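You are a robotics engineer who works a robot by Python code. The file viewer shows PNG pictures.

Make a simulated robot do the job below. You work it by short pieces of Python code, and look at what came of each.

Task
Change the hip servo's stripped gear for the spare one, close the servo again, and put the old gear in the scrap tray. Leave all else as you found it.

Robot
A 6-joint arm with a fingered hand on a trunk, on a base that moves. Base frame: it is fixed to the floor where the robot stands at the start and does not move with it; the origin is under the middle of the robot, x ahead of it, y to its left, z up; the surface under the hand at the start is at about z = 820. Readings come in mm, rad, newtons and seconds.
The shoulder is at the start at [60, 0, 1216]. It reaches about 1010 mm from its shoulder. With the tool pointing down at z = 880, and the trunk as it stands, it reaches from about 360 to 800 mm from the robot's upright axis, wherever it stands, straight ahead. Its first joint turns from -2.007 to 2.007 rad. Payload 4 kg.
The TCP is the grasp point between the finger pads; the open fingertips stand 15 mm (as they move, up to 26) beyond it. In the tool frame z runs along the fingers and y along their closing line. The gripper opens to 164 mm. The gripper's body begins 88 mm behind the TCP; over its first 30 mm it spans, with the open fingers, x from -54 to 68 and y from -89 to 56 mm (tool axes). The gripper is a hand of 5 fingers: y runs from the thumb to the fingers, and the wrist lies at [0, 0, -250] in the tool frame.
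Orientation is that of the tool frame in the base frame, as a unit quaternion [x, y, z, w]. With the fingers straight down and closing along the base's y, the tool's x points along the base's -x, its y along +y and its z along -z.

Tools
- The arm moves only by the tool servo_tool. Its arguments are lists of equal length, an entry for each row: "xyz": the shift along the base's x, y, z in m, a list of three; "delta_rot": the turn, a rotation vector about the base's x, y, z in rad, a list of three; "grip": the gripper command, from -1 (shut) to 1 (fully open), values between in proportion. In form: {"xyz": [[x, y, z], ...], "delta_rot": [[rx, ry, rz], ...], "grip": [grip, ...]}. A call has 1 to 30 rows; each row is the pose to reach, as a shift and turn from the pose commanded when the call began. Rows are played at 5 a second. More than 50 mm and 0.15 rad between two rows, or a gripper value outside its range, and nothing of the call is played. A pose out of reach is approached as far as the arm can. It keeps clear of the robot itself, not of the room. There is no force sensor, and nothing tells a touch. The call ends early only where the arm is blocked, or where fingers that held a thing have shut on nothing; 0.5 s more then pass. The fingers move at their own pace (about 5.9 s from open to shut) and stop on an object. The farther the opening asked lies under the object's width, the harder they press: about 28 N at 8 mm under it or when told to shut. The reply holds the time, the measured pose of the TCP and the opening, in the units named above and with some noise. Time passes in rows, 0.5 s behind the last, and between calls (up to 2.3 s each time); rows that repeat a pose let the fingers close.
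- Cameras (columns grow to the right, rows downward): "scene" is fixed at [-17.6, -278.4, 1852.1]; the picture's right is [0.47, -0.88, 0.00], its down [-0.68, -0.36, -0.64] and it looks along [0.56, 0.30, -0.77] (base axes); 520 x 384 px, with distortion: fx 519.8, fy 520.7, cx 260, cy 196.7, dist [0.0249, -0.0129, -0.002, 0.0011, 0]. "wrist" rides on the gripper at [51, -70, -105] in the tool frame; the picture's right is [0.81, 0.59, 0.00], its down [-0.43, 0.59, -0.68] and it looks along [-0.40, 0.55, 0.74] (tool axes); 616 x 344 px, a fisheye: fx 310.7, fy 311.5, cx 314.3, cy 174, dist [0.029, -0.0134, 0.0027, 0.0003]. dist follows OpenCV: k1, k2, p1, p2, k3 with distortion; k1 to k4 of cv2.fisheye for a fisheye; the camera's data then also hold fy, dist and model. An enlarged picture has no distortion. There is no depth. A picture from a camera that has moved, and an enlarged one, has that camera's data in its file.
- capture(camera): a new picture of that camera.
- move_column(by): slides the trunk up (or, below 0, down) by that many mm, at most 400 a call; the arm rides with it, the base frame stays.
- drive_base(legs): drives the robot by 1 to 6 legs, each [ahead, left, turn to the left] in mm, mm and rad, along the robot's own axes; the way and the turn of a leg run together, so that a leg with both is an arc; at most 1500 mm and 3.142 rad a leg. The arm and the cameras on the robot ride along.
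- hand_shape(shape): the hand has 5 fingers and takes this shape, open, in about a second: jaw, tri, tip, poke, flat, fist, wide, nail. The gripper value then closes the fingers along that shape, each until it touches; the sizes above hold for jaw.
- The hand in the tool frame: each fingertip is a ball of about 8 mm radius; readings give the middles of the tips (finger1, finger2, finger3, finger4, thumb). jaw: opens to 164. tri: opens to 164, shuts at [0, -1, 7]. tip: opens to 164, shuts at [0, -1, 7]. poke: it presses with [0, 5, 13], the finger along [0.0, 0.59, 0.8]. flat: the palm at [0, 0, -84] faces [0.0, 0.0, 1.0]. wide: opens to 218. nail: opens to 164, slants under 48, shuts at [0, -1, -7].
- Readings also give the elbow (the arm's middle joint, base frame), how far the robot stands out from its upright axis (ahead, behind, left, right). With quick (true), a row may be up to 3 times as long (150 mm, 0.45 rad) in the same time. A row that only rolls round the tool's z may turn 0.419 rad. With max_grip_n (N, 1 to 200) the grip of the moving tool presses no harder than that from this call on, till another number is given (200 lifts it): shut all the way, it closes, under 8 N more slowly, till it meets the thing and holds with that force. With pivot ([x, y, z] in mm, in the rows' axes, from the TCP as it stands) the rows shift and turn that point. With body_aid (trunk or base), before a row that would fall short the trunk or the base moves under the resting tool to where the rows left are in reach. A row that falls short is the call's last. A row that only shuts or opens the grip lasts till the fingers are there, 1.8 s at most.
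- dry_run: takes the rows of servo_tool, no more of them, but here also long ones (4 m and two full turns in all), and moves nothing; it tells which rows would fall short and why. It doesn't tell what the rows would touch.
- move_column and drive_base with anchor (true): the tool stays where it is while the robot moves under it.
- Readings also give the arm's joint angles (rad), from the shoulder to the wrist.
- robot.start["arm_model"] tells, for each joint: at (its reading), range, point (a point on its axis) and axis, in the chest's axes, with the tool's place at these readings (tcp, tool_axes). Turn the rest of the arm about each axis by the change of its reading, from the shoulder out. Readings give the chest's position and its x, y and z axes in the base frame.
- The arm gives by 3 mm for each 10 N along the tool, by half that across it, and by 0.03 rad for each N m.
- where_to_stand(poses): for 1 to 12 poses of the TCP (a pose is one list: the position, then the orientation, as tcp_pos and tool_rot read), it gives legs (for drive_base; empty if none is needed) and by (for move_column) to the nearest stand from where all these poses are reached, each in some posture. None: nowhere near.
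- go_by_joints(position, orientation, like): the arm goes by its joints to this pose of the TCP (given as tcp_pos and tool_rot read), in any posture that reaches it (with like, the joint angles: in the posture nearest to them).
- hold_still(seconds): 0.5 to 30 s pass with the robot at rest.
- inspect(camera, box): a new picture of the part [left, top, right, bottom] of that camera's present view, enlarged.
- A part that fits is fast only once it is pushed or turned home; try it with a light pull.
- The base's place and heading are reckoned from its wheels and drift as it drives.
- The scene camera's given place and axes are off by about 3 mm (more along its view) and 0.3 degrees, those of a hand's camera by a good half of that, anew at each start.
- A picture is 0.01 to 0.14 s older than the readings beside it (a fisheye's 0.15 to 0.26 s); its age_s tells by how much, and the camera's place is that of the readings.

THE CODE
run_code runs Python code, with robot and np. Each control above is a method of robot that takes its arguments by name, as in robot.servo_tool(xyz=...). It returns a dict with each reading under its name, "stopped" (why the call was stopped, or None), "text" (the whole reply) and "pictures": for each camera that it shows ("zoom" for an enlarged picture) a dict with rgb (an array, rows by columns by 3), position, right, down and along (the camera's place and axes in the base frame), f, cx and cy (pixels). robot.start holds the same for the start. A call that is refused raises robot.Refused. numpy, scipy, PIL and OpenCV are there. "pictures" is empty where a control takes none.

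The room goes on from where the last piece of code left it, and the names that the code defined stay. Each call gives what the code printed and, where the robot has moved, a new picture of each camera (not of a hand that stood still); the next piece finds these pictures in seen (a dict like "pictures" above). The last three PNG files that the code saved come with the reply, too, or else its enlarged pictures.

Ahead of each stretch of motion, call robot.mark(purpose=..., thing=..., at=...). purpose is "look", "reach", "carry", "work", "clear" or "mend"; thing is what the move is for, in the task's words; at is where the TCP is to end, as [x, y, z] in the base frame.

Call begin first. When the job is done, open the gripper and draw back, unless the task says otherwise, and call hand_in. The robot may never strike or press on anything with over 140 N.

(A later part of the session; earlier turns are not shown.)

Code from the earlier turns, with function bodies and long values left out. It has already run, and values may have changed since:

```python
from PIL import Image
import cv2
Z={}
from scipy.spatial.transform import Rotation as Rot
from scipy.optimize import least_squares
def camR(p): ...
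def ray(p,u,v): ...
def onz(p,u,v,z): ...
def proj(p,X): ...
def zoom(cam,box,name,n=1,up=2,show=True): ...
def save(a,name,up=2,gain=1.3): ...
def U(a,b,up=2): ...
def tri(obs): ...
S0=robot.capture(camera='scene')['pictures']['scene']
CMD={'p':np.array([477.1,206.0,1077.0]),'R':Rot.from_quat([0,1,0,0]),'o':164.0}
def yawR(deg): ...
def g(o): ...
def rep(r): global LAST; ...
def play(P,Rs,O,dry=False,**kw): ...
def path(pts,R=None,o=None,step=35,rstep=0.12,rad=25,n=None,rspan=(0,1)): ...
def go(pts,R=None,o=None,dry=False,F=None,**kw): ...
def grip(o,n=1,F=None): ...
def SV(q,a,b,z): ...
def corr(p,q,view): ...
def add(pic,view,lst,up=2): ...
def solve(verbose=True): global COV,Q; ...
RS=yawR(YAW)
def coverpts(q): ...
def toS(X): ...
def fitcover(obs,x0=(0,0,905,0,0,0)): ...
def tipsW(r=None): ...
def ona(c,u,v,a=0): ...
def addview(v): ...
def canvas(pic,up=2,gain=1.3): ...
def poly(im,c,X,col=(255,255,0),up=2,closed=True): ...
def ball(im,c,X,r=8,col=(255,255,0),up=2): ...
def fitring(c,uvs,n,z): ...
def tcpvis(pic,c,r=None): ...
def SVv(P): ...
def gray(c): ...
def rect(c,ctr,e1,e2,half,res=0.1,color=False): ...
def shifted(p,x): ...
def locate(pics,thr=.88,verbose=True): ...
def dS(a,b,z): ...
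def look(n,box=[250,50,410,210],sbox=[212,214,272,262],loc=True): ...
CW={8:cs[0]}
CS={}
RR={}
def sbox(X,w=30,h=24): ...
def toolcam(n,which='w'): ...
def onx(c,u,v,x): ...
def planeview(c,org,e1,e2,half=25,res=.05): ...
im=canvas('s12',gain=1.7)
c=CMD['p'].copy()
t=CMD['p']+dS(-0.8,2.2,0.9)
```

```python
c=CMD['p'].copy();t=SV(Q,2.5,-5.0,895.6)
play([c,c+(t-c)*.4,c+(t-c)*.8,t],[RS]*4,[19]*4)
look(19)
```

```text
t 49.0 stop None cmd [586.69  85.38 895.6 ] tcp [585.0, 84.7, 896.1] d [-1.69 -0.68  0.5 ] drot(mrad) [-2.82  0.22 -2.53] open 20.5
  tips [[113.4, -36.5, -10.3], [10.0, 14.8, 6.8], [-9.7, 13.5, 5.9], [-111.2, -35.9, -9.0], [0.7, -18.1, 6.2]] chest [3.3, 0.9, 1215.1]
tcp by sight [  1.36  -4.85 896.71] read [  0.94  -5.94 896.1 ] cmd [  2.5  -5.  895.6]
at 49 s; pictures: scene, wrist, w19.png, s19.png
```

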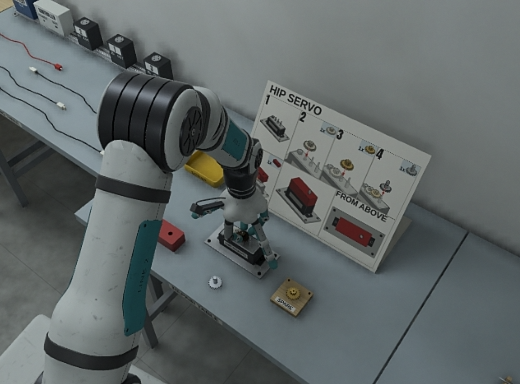

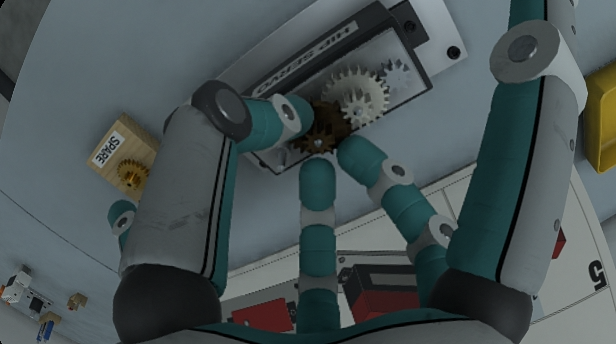

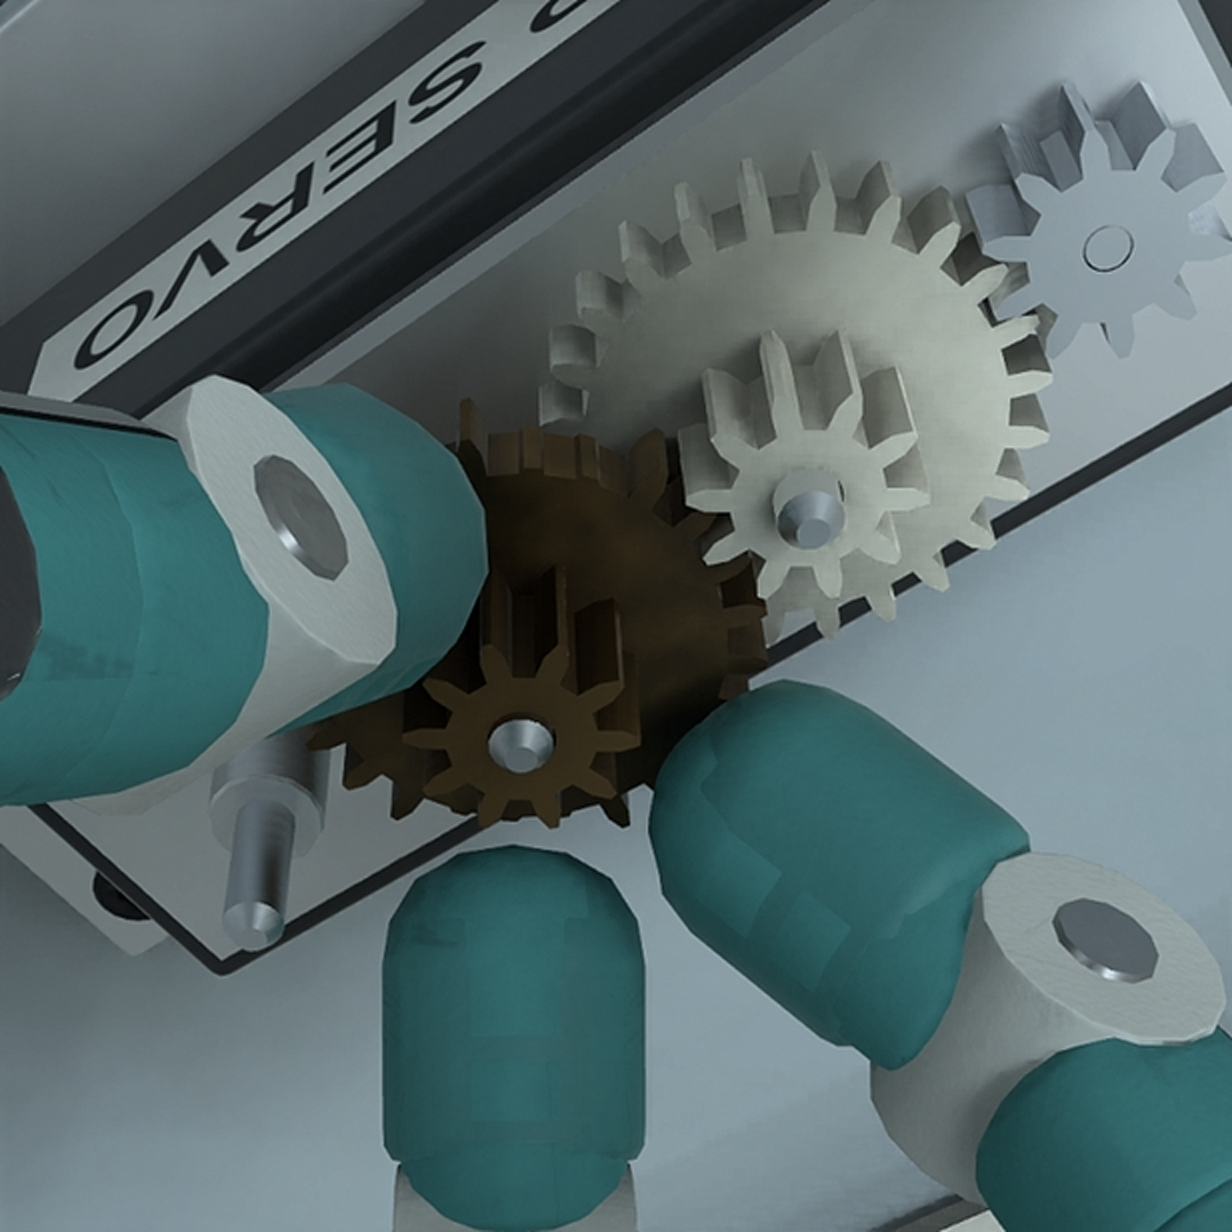

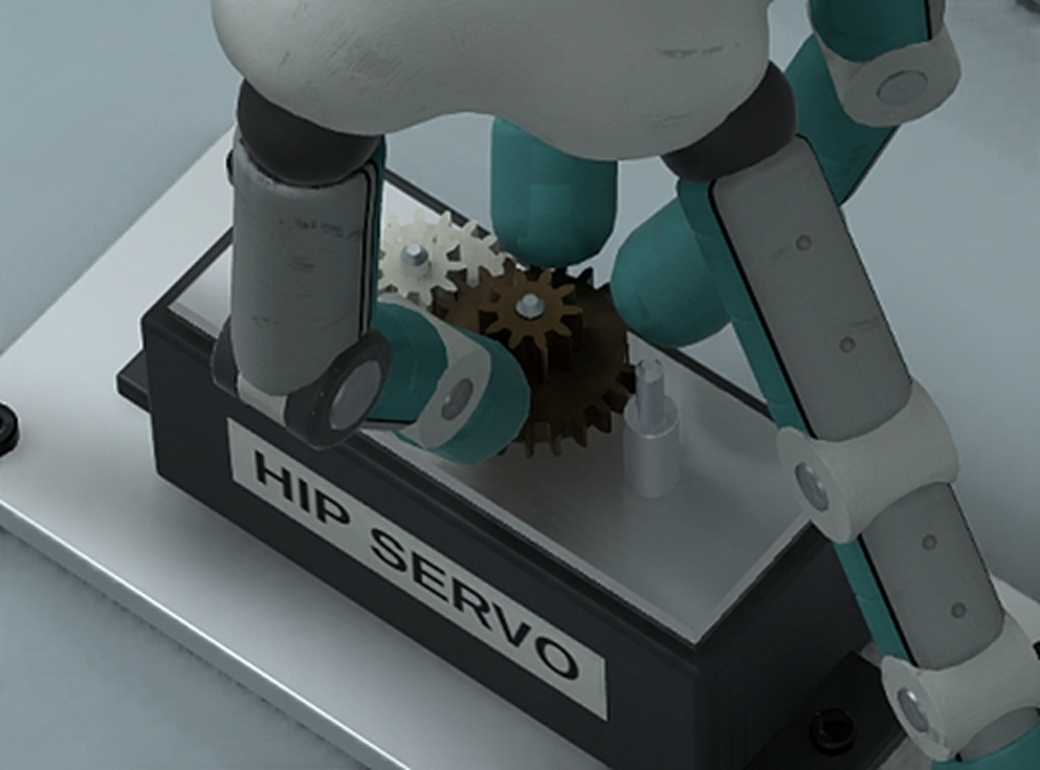

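```python
grip(0,n=2,F=10)
look(20)
```

```text
t 50.7 stop None cmd [586.69  85.38 895.6 ] tcp [584.9, 85.2, 895.8] d [-1.79 -0.18  0.2 ] drot(mrad) [-2.82  0.22 -2.53] open 13.6
  tips [[99.1, -31.5, 0.2], [9.2, 12.5, 7.6], [-7.9, 9.8, 6.3], [-99.2, -31.8, -0.5], [0.1, -17.2, 7.0]] chest [3.2, 0.8, 1215.1]
tcp by sight [  1.44  -5.01 895.4 ] read [  0.76  -5.46 895.8 ] cmd [  2.5  -5.  895.6]
at 51 s; pictures: scene, wrist, w20.png, s20.png
```

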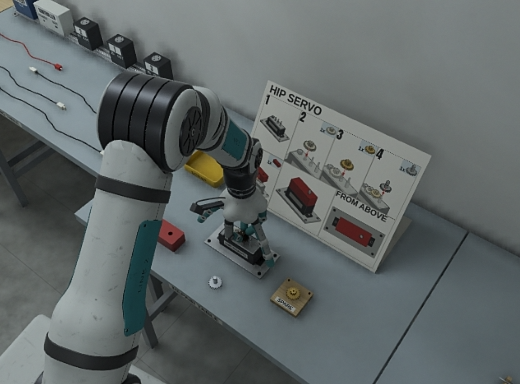

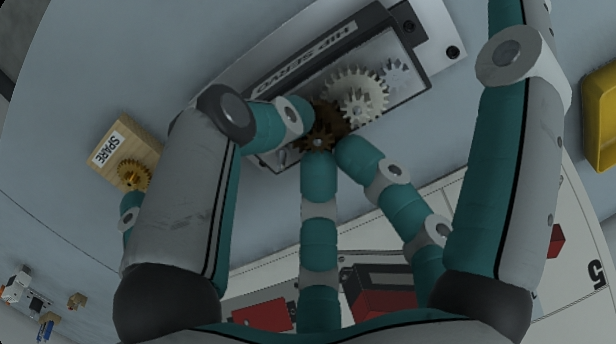

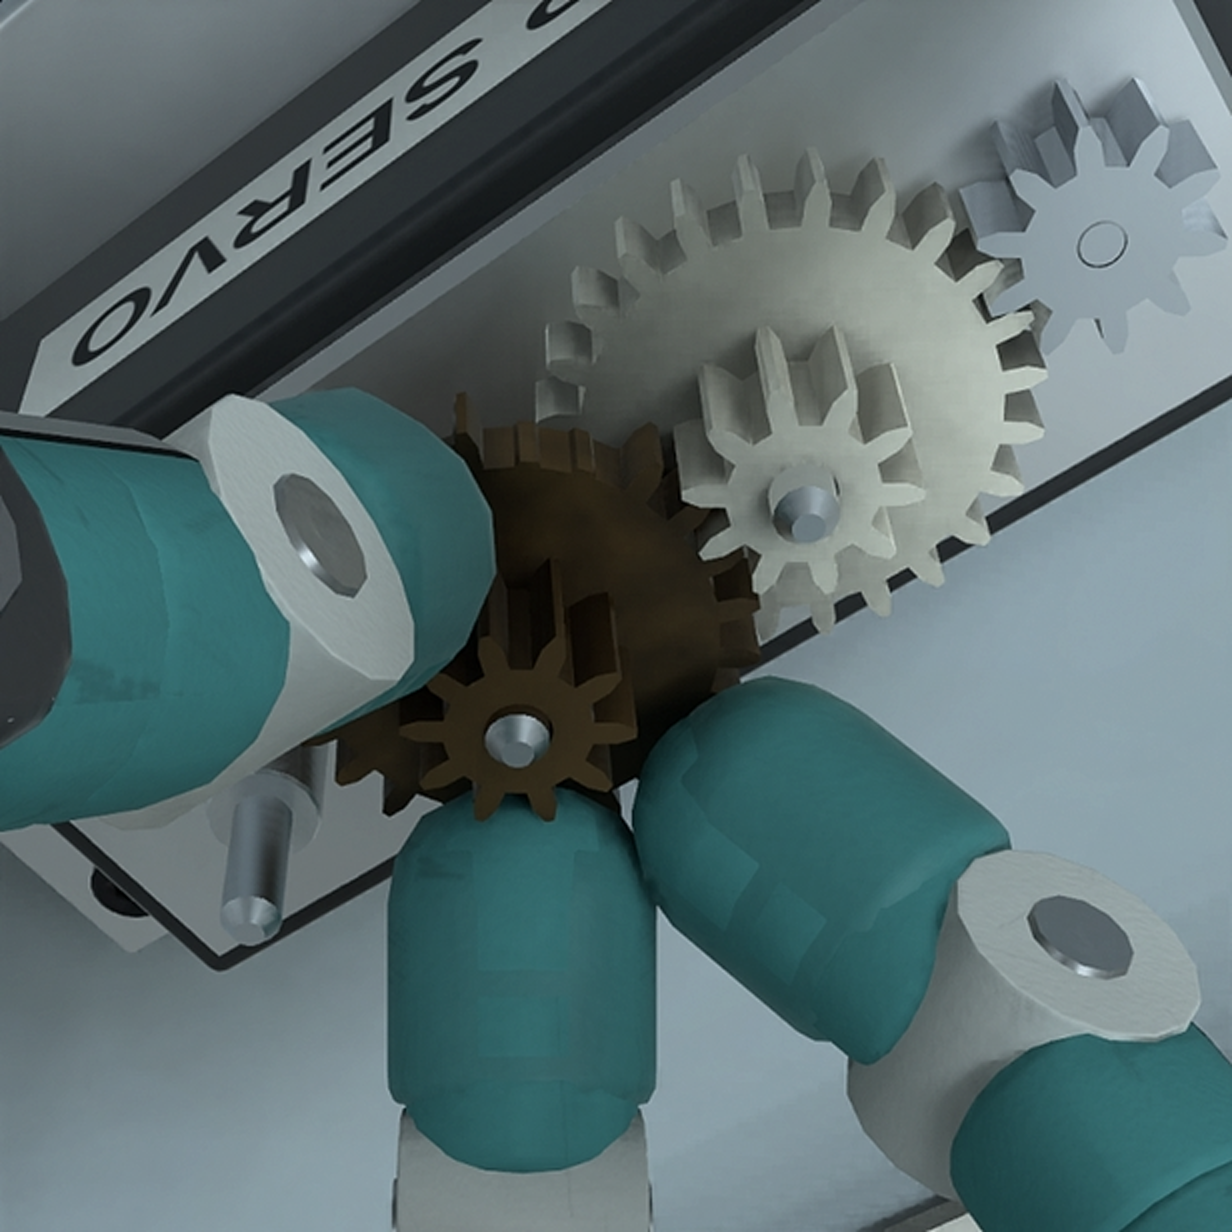

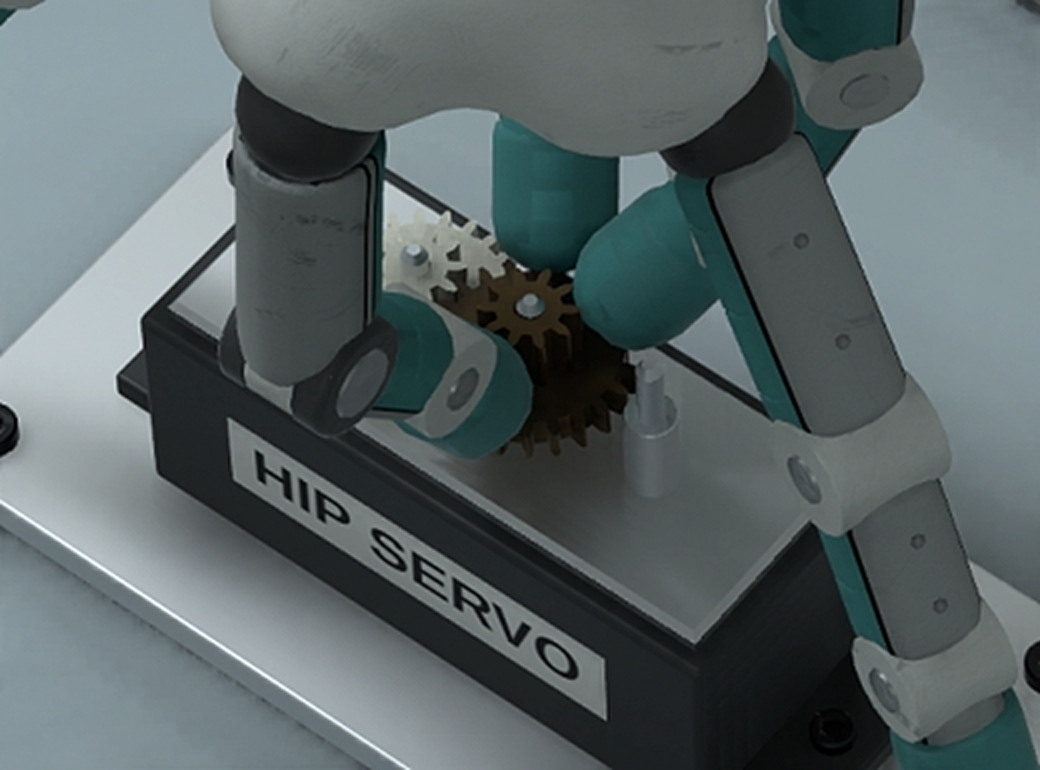

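```python
c=CMD['p'].copy()
robot.mark(purpose='carry',thing="the stripped gear",at=[765,295,850])
zs_=(1,2.5,4.5,7,9,10)
play([c+dS(-.3,0,z) for z in zs_],[RS]*len(zs_),[0]*len(zs_))
look(21)
```

```text
t 52.4 stop None cmd [586.4   85.43 905.6 ] tcp [585.6, 84.9, 907.8] d [-0.8  -0.53  2.2 ] drot(mrad) [-2.82  0.22 -2.53] open 13.5
  tips [[88.9, -28.9, 5.2], [9.7, 13.9, 7.9], [-6.6, 11.2, 7.2], [-89.1, -29.1, 5.2], [-0.5, -15.4, 7.0]] chest [3.5, 0.8, 1215.1]
tcp by sight [  2.16  -5.04 906.87] read [  1.5   -5.65 907.8 ] cmd [  2.2  -5.  905.6]
at 52 s; pictures: scene, wrist, w21.png, s21.png
```

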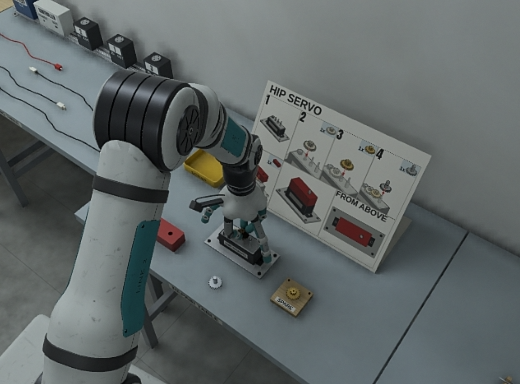

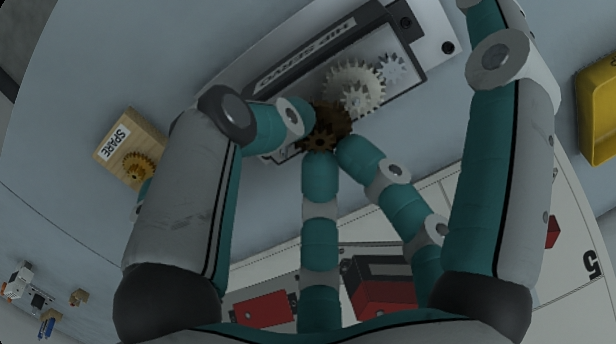

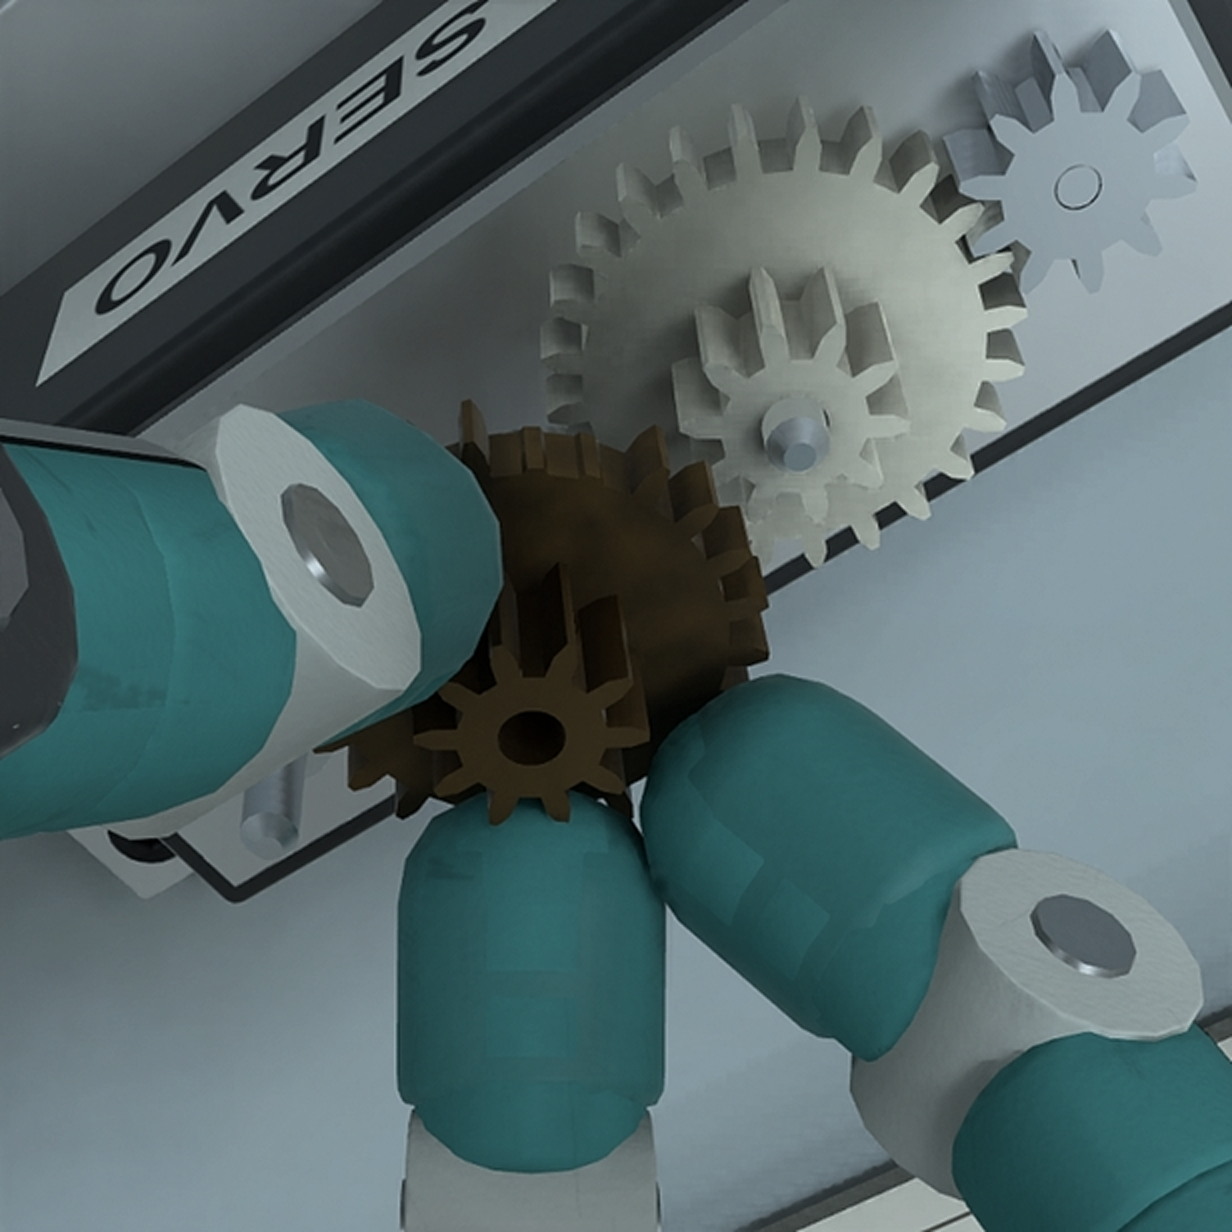

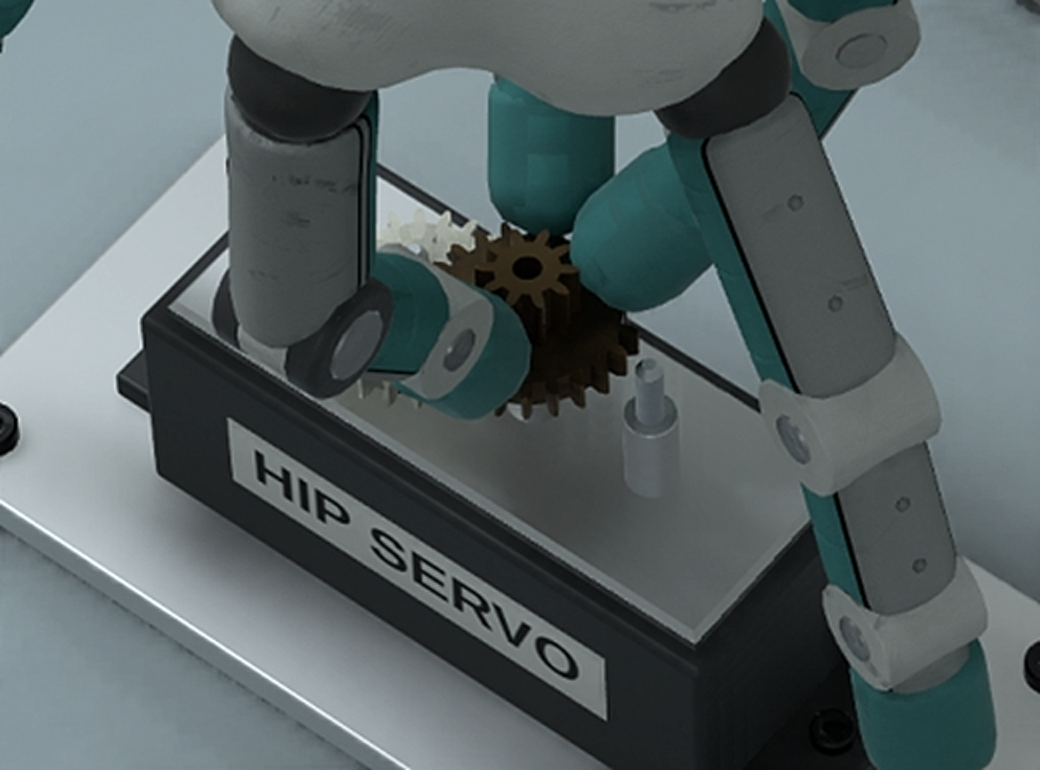

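```python
cs0=corr(S0,Q,'s');ct=corr(Z['tray'],Q,'s');cc=corr(Z['card'],Q,'s')
def onb(c,u,v,b):
    o,d=ray(c,u,v);o2=toS(o);d2=toS(o+d)-o2;return o2+d2*(b-o2[1])/d2[1]
A=toS(onz(cc,78,219,821));B=toS(onz(cc,339,372,821));print(A,B,onb(cc,141,18,A[1]),onb(cc,441,156,B[1]))
print([toS(onz(ct,*q,846)) for q in[(228,68),(410,172),(275,293),(93,178)]], toS(onz(ct,275,322,821)),toS(onz(ct,275,288,846)))
print(toS(tri([(CW[21],U(531,737)),(CS[21],U(527,267))])[0]))
for a,b in((150,232),(140,235)):
    t=SV(Q,a,b,846);print(t)
    play([t],[RS],[0],dry=True)
```

```text
[134.18 134.91 821.  ] [ 134.97 -287.39  821.  ] [ 280.18  134.91 1085.03] [ 270.   -287.39 1097.81]
[array([207.71, 288.71, 846.  ]), array([206.37, 170.12, 846.  ]), array([106.3 , 171.45, 846.  ]), array([109.82, 290.67, 846.  ])] [108.08 175.12 821.  ] [108.7  173.49 846.  ]
[  0.06  -4.49 899.17]
[769.96 295.94 846.  ]
would fall short: row 1 (row 1: the arm is stretched; short by 16.0 mm and 0.0 rad; no clear posture reaches the last pose from here; it does with the base 100.0 mm ahead and 0.0 to the left; it does with the tool turned by [0.314, -0.419, 0.0] rad about the base axes; with body_aid the robot looks for a place from which the rows are in reach)
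fingertips at the last pose, as now bent (base frame): [[754.0, 388.0, 842.0], [784.0, 303.0, 839.0], [778.0, 287.0, 840.0], [726.0, 212.0, 842.0], [753.0, 298.0, 840.0]]
[760.57 300.49 846.  ]
would fall short: row 1 (row 1: the arm is stretched; short by 8.0 mm and 0.0 rad; the last pose is in reach with the trunk moved by -50.0 mm; with body_aid the robot looks for a place from which the rows are in reach)
fingertips at the last pose, as now bent (base frame): [[745.0, 393.0, 842.0], [775.0, 308.0, 839.0], [769.0, 292.0, 840.0], [717.0, 217.0, 842.0], [743.0, 303.0, 840.0]]
at 52 s; pictures: scene, wrist
```

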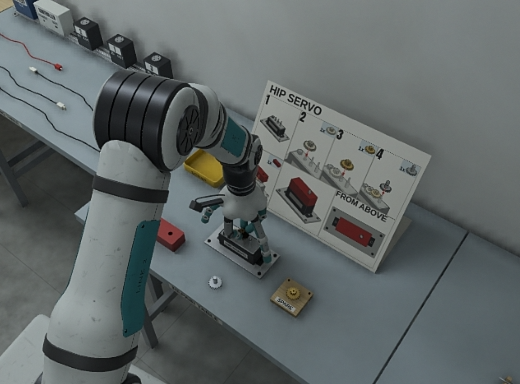

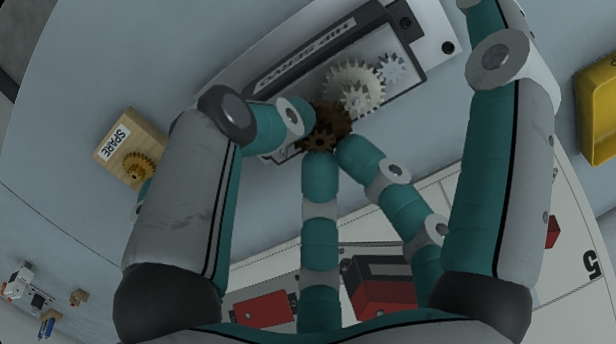

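```python
c=CMD['p'].copy()
RT=Rot.from_rotvec(-0.13*dS(0,1,0))*RS
print(RT.apply([0,0,1]))
OFF=dS(-1.7,0,1.4)
tgt=SV(Q,150,232,847.5);t=tgt-OFF
P0=[c+[0,0,z] for z in(4,10,19)]
save_=dict(CMD);CMD['p']=P0[-1]
P,Rs,O=path([[c[0],c[1],945],SV(Q,70,200,935),t+[0,0,60],t+[0,0,8]],RT,rad=40,step=34,rspan=(.1,.85))
CMD.update(save_)
P=P0+P+[t+[0,0,3],t];Rs=[RS]*3+Rs+[RT]*2;O=[0]*len(P)
print(np.array([toS(p) for p in P]))
play(P,Rs,O,dry=True);
```

```text
[ 0.13 -0.02 -0.99]
[[  2.2   -5.   909.6 ]
 [  2.2   -5.   915.6 ]
 [  2.2   -5.   924.6 ]
 [  2.2   -5.   930.42]
 [  4.38   1.6  944.36]
 [ 13.44  28.98 943.34]
 [ 23.66  59.89 941.83]
 [ 33.89  90.81 940.33]
 [ 44.11 121.73 938.82]
 [ 54.34 152.64 937.31]
 [ 66.97 182.46 934.79]
 [ 88.93 205.24 928.13]
 [117.01 218.41 918.37]
 [143.91 228.95 904.22]
 [151.7  232.   877.39]
 [151.7  232.   859.92]
 [151.7  232.   854.1 ]
 [151.7  232.   849.1 ]
 [151.7  232.   846.1 ]]
every row is in reach
fingertips at the last pose, as now bent (base frame): [[757.0, 388.0, 839.0], [787.0, 303.0, 841.0], [781.0, 287.0, 842.0], [728.0, 212.0, 839.0], [755.0, 298.0, 838.0]]
at 52 s; pictures: scene, wrist
```

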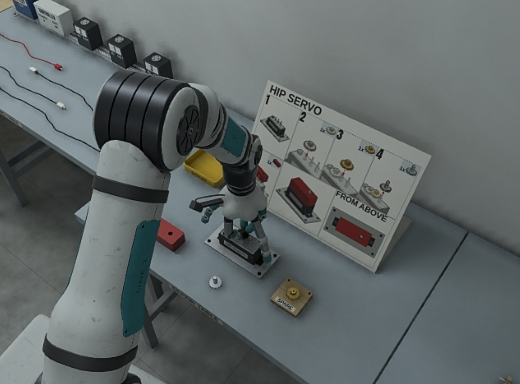

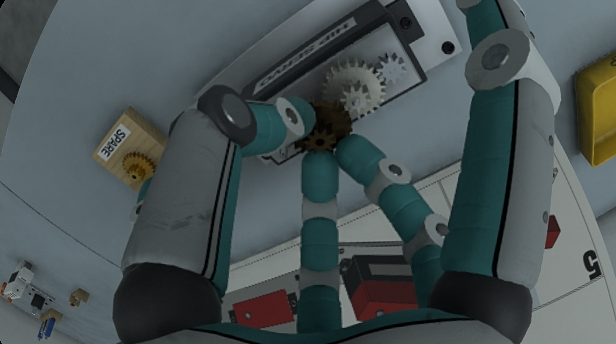

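```python
robot.mark(purpose='carry',thing="the stripped gear, to the scrap tray",at=tgt.round(1).tolist())
play(P,Rs,O)
look(22,box=[180,0,480,290],sbox=sbox(tgt,40,32),loc=False)
zoom('scene',[212,214,272,262],'gears3',n=4);
```

```text
t 57.0 stop None cmd [771.64 295.67 846.1 ] tcp [769.7, 296.1, 849.0] d [-1.94  0.43  2.9 ] drot(mrad) [ 2.07  1.98 -0.04] open 13.6
  tips [[88.9, -28.9, 5.2], [9.1, 12.2, 8.4], [-7.6, 10.1, 7.0], [-89.1, -29.1, 5.2], [0.0, -17.5, 7.3]] chest [2.7, 3.0, 1215.8]
at 57 s; pictures: scene, wrist, w22.png, s22.png, gears3.png
```

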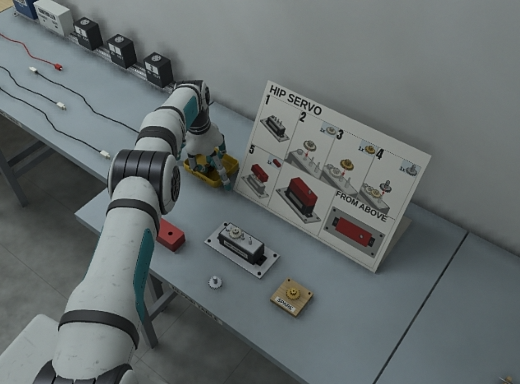

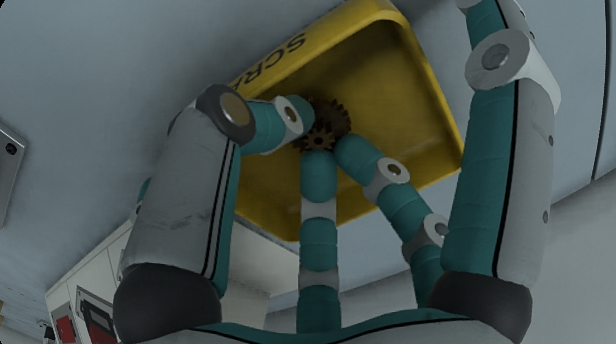

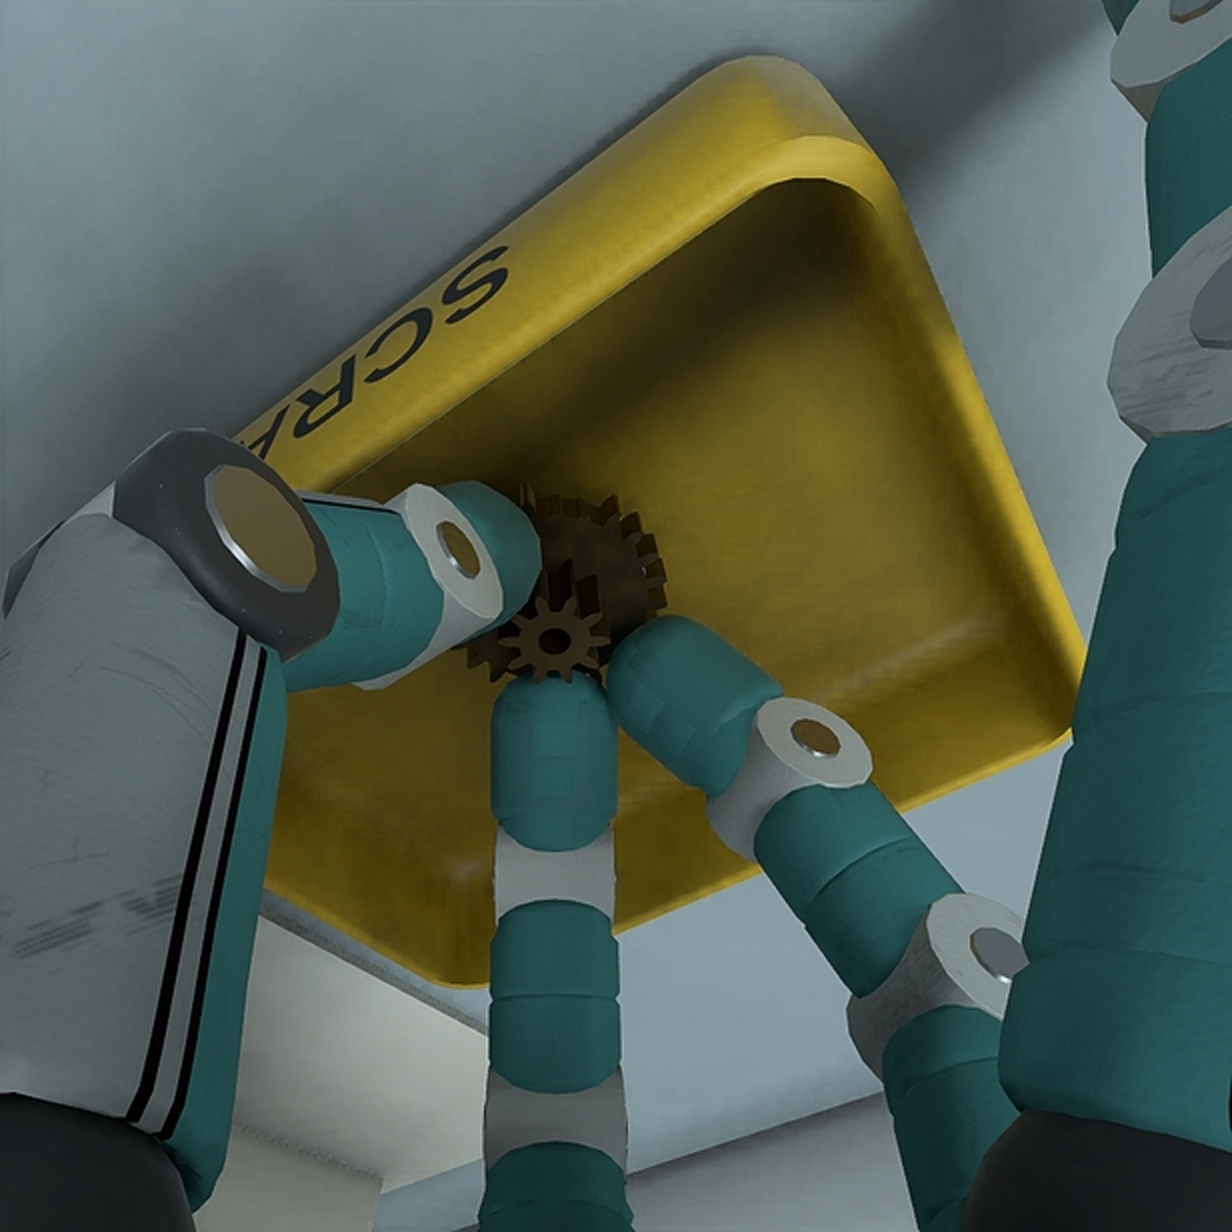

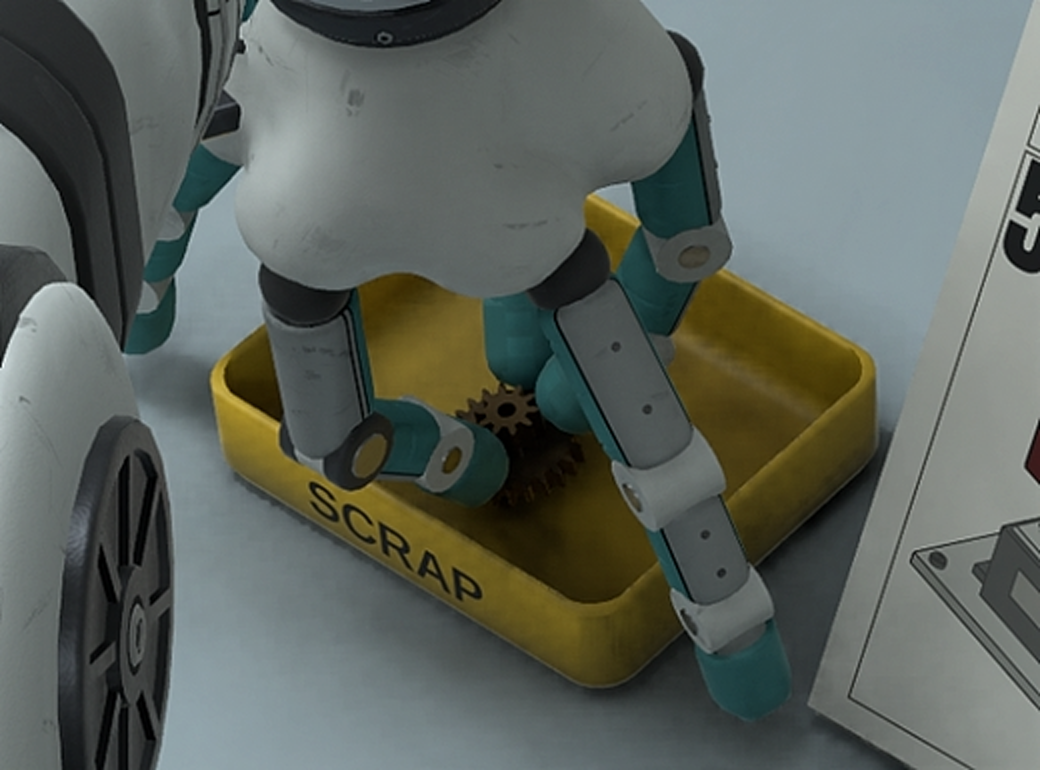

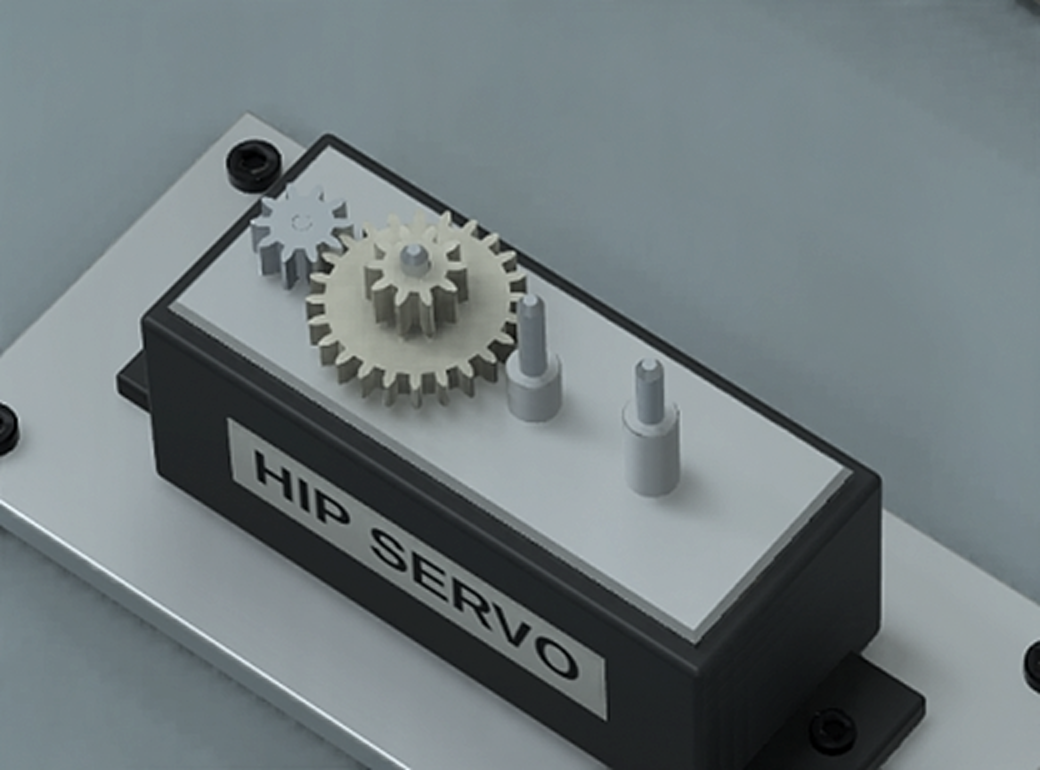

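```python
c=CMD['p'].copy()
robot.mark(purpose='clear',thing="the stripped gear",at=(c+[-2,0,55]).round(1).tolist())
grip(22)
tgt=SV(Q,-29.9+1.2,-170.1,850.7)
robot.mark(purpose='reach',thing="the spare gear",at=tgt.round(1).tolist())
t=tgt-OFF
P,Rs,O=path([c+[0,0,60],SV(Q,60,205,935),SV(Q,-22,-120,935),t+[0,0,60],t+[0,0,14]],RS,rad=40,step=42,rspan=(.1,.6))
P+=[t+[0,0,11],t+[0,0,10.5]];Rs+=[RS]*2;O+=[22]*2
print(len(P))
play(P,Rs,O)
SB_SP=[262,273,322,321]
look(23,sbox=SB_SP,loc=False)
zoom('scene',[175,130,250,200],'tray2',n=2,up=1);
```

```text
t 57.9 stop None cmd [771.64 295.67 846.1 ] tcp [769.7, 296.2, 849.3] d [-1.94  0.53  3.2 ] drot(mrad) [ 2.07  1.98 -0.04] open 22.4
  tips [[112.1, -35.4, -9.3], [11.1, 15.2, 6.7], [-11.7, 15.5, 6.4], [-111.3, -36.4, -10.3], [-0.4, -19.6, 6.7]] chest [2.7, 3.0, 1215.9]
20
t 62.8 stop None cmd [531.34 -72.94 859.8 ] tcp [532.3, -73.5, 861.8] d [ 0.96 -0.56  2.  ] drot(mrad) [0.   0.   3.11] open 22.6
  tips [[113.5, -36.8, -10.6], [11.1, 15.2, 6.7], [-12.1, 16.4, 5.8], [-111.4, -36.1, -11.4], [-0.4, -19.6, 6.7]] chest [2.0, 0.9, 1216.2]
at 63 s; pictures: scene, wrist, w23.png, s23.png, tray2.png
```

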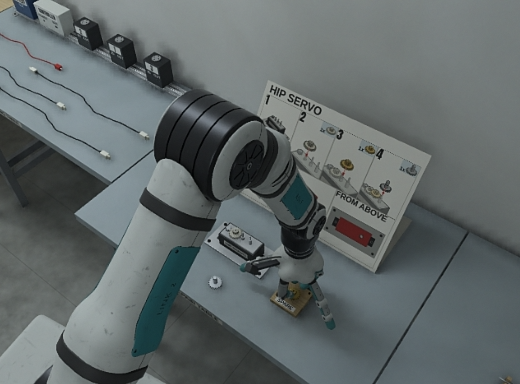

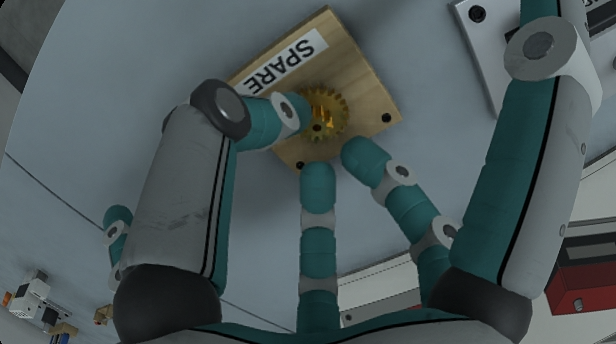

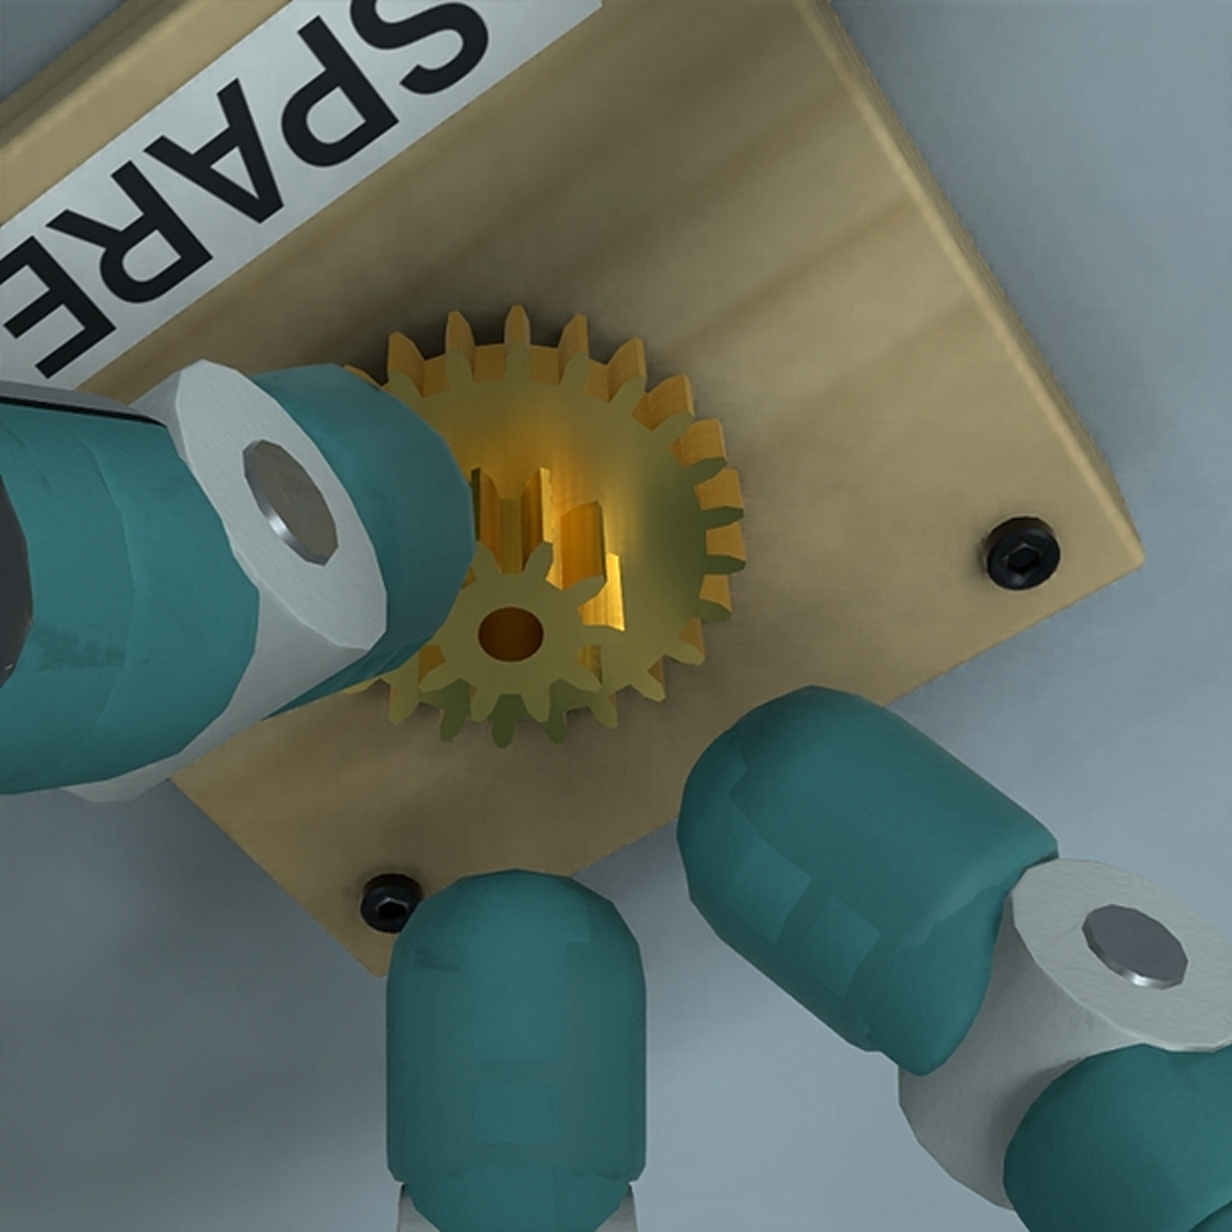

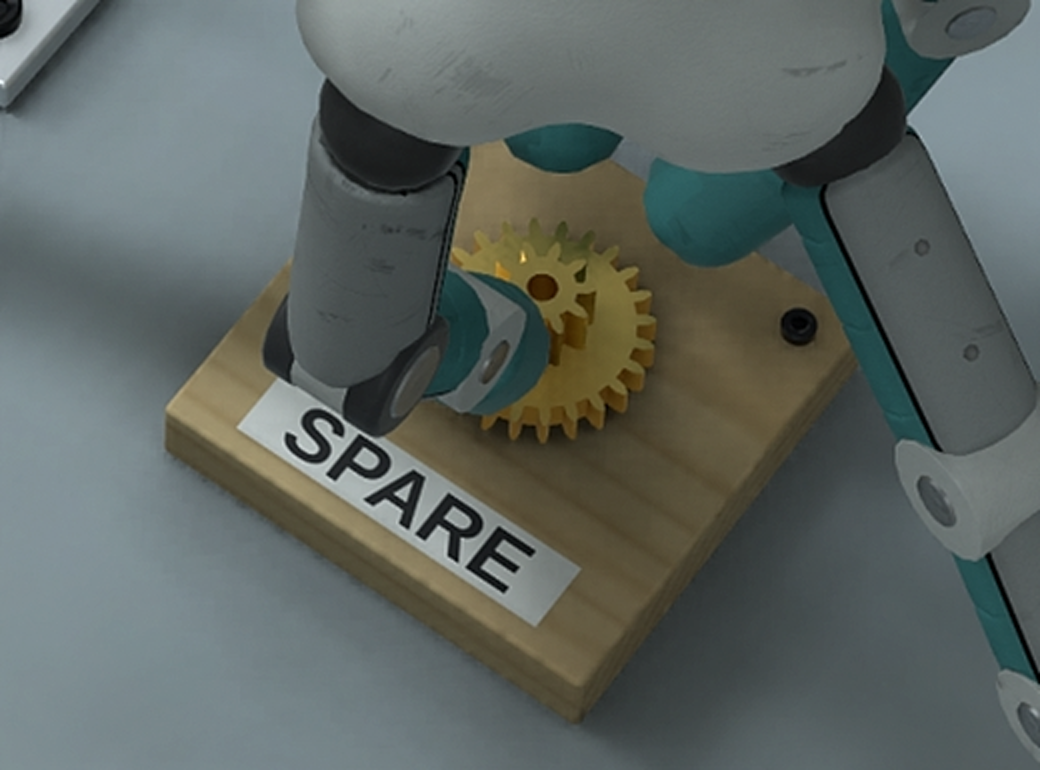

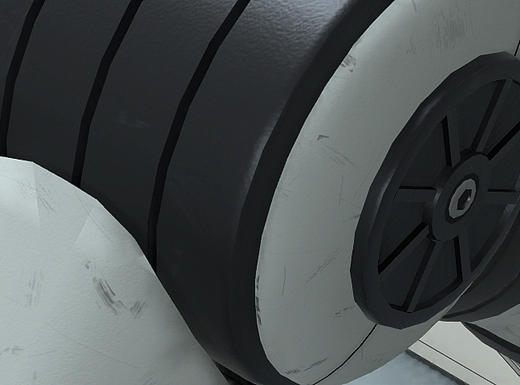

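```python
from scipy.ndimage import map_coordinates,gaussian_filter
def outline(n,ph,prof,z,ds=.35):
    "prof: (radius along tooth, half width) from root to tip"
    pts=[]
    for k in range(n):
        a=np.radians(ph+360*k/n);M=np.array([[np.cos(a),-np.sin(a)],[np.sin(a),np.cos(a)]])
        pts+=[M@[r,-w] for r,w in prof]+[M@[r,w] for r,w in prof[::-1]]
    return np.c_[np.array(pts),np.full(len(pts),z)]
def circ(r,z,n=48):
    t=np.arange(n)*2*np.pi/n;return np.c_[r*np.cos(t),r*np.sin(t),np.full(n,z)]
PW=[(13.42,.74),(15.0,.72),(16.2,.26)];PP=[(4.66,.74),(6.25,.72),(7.45,.26)]
def GM(kind):
    if kind=='brass': return [(outline(24,7.5,PW,5),0),(outline(24,7.5,PW,0),1),(outline(10,18,PP,14),0),(circ(2.2,14,24),0)]
    if kind=='white': return [(outline(24,7.5,PW,5),0),(outline(24,7.5,PW,0),1),(outline(10,18,PP,12.2),0)]
    if kind=='out': return [(outline(24,7.5,PW,5),0),(outline(24,7.5,PW,0),1),(circ(RTOP,HOUT,36),0)]
RTOP=3.55;HOUT=26.7
def gpose(x,P): return (Rot.from_rotvec(np.radians([x[3],x[4],0]))*Rot.from_euler('z',x[5],degrees=True)).apply(P)+x[:3]
def fitgear(cams,kind,x0,rng=(5,3,2,1.5,1.5),prior=None,name=None,thr=2.5):
    x=np.array(x0,float);S_=[]
    for L,bot in GM(kind):
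        for A,B in zip(L,np.roll(L,-1,0)):
            l=np.linalg.norm(B-A);m=max(1,int(l/.5))
            for f in (np.arange(m)+.5)/m: S_.append(np.r_[A+f*(B-A),(B-A)/l,bot])
    S_=np.array(S_);ims=[gaussian_filter(c['rgb'].astype(float),(.6,.6,0)) for c in cams]
    for R_ in rng:
        D=[]
        for c,im in zip(cams,ims):
            X=SVv(gpose(x,S_[:,:3]));uv=proj(c,X);tv=proj(c,SVv(gpose(x,S_[:,:3]+.05*S_[:,3:6])))-uv
            nv=np.c_[tv[:,1],-tv[:,0]];nv/=np.linalg.norm(nv,axis=1)[:,None]
            vd=toS(c['position'])-x[:3];vd=vd[:2]/np.linalg.norm(vd[:2]);rr=np.linalg.norm(S_[:,:2],axis=1)
            ok=(S_[:,6]==0)|((np.c_[S_[:,4],-S_[:,3]]@vd>.15)&(S_[:,:2]@vd/rr>.3)&(rr>14.5))
            t=np.arange(-R_-.5,R_+.51,.25);G=uv[:,None]+t[None,:,None]*nv[:,None]
            V=np.stack([map_coordinates(im[...,k],[G[...,1],G[...,0]],order=1,mode='nearest') for k in range(3)],-1)
            gr=np.linalg.norm(V[:,2:]-V[:,:-2],axis=-1)*2/1.73;gr=gaussian_filter(gr,(0,1.5));j=gr.argmax(1);gm=gr.max(1)
            ok&=(j>0)&(j<gr.shape[1]-1)&(gm>thr)
            if 'mask' in c: ok&=map_coordinates(c['mask'],[uv[:,1],uv[:,0]],order=0)==0
            D.append((c,S_[ok,:3],(uv+t[j+1][:,None]*nv)[ok],nv[ok],np.clip(gm[ok]/8,.4,1)))
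        def res(x):
            r=[((proj(c,SVv(gpose(x,P)))-uv)*nv).sum(1)*w for c,P,uv,nv,w in D]
            if prior is not None: r.append((x-prior[0])/prior[1]*.3)
            return np.concatenate(r)
        s=least_squares(res,x,loss='cauchy',f_scale=max(.4,R_/4));x=s.x
    print(kind,'a,b,z(bottom),tilt about a,b,phase',x,'n',[len(d[1]) for d in D],'med',round(float(np.median(abs(s.fun))),2))
    if name:
        out=[]
        for c in cams:
            up=4 if c['rgb'].shape[0]<400 else 3
            im=cv2.resize(np.clip(c['rgb']*1.5,0,255).astype(np.uint8),None,fx=up,fy=up,interpolation=cv2.INTER_CUBIC)
            for L,bot in GM(kind): poly(im,c,SVv(gpose(x,L)),(255,0,255) if bot else (255,255,0),up)
            ctr=proj(c,SVv(gpose(x,[0,0,10])))[0]*up
            out.append(cv2.getRectSubPix(im,(820,860),tuple(map(float,ctr))))
        Image.fromarray(np.hstack(out)).save(name+'.png')
    return x
def intool(n,x,p=(0,0,0)):
    t,Rt=tcpvis(f'w{n}',CW[n],RR[n]);return Rt.inv().apply(SVv(gpose(x,np.array(p,float)))[0]-t)
x=fitgear([CW[19]],'white',[0,16.55,869.8,0,0,0]);
x=fitgear([CW[19]],'brass',[0,-4.94,875.8,0,0,0]);print(intool(19,x))
x=fitgear([CW[20],CS[20]],'brass',[0,-4.94,875.8,0,0,0]);print(intool(20,x))
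x=fitgear([CW[21]],'brass',[0.06,-4.49,885.2,0,0,0]);print(intool(21,x))
X,e=tri([(CW[23],U(510,634)),(CS[23],U(543,287))]);print(toS(X),e)
x0=np.r_[toS(onz(CW[23],*U(510,634),X[2]))-[0,0,14],0,0,0]
x=fitgear([CS[23]],'brass',[-29.9,-170.1,830,0,0,0],prior=(np.array([0,0,830,0,0,0]),np.array([1e3,1e3,.01,10,10,10])))
x=fitgear([CW[23]],'brass',x0,name='fit');print(intool(23,x))
```

```text
white a,b,z(bottom),tilt about a,b,phase [ -1.42  16.96 871.98  -0.22   1.61   0.34] n [343] med 0.47
brass a,b,z(bottom),tilt about a,b,phase [ -0.42  -4.66 876.47  -0.07  -0.22  -1.18] n [303] med 0.28
[ 0.2  -1.85 20.24]
brass a,b,z(bottom),tilt about a,b,phase [ -0.28  -5.01 876.03  -1.28  -0.11  -1.72] n [279, 289] med 0.25
[ 0.01 -1.76 19.36]
brass a,b,z(bottom),tilt about a,b,phase [ -0.62  -4.69 885.58  -1.44   1.6   -0.89] n [298] med 0.27
[ 0.38 -2.83 21.28]
[ -29.76 -170.01  843.57] [0.22, 0.22]
brass a,b,z(bottom),tilt about a,b,phase [ -29.78 -169.97  830.      0.29   -0.25    0.06] n [422] med 0.25
brass a,b,z(bottom),tilt about a,b,phase [ -31.06 -169.23  831.55   -0.1    -0.09   -0.  ] n [398] med 0.25
[ 1.29 -5.09 30.25]
at 63 s; pictures: fit.png
```

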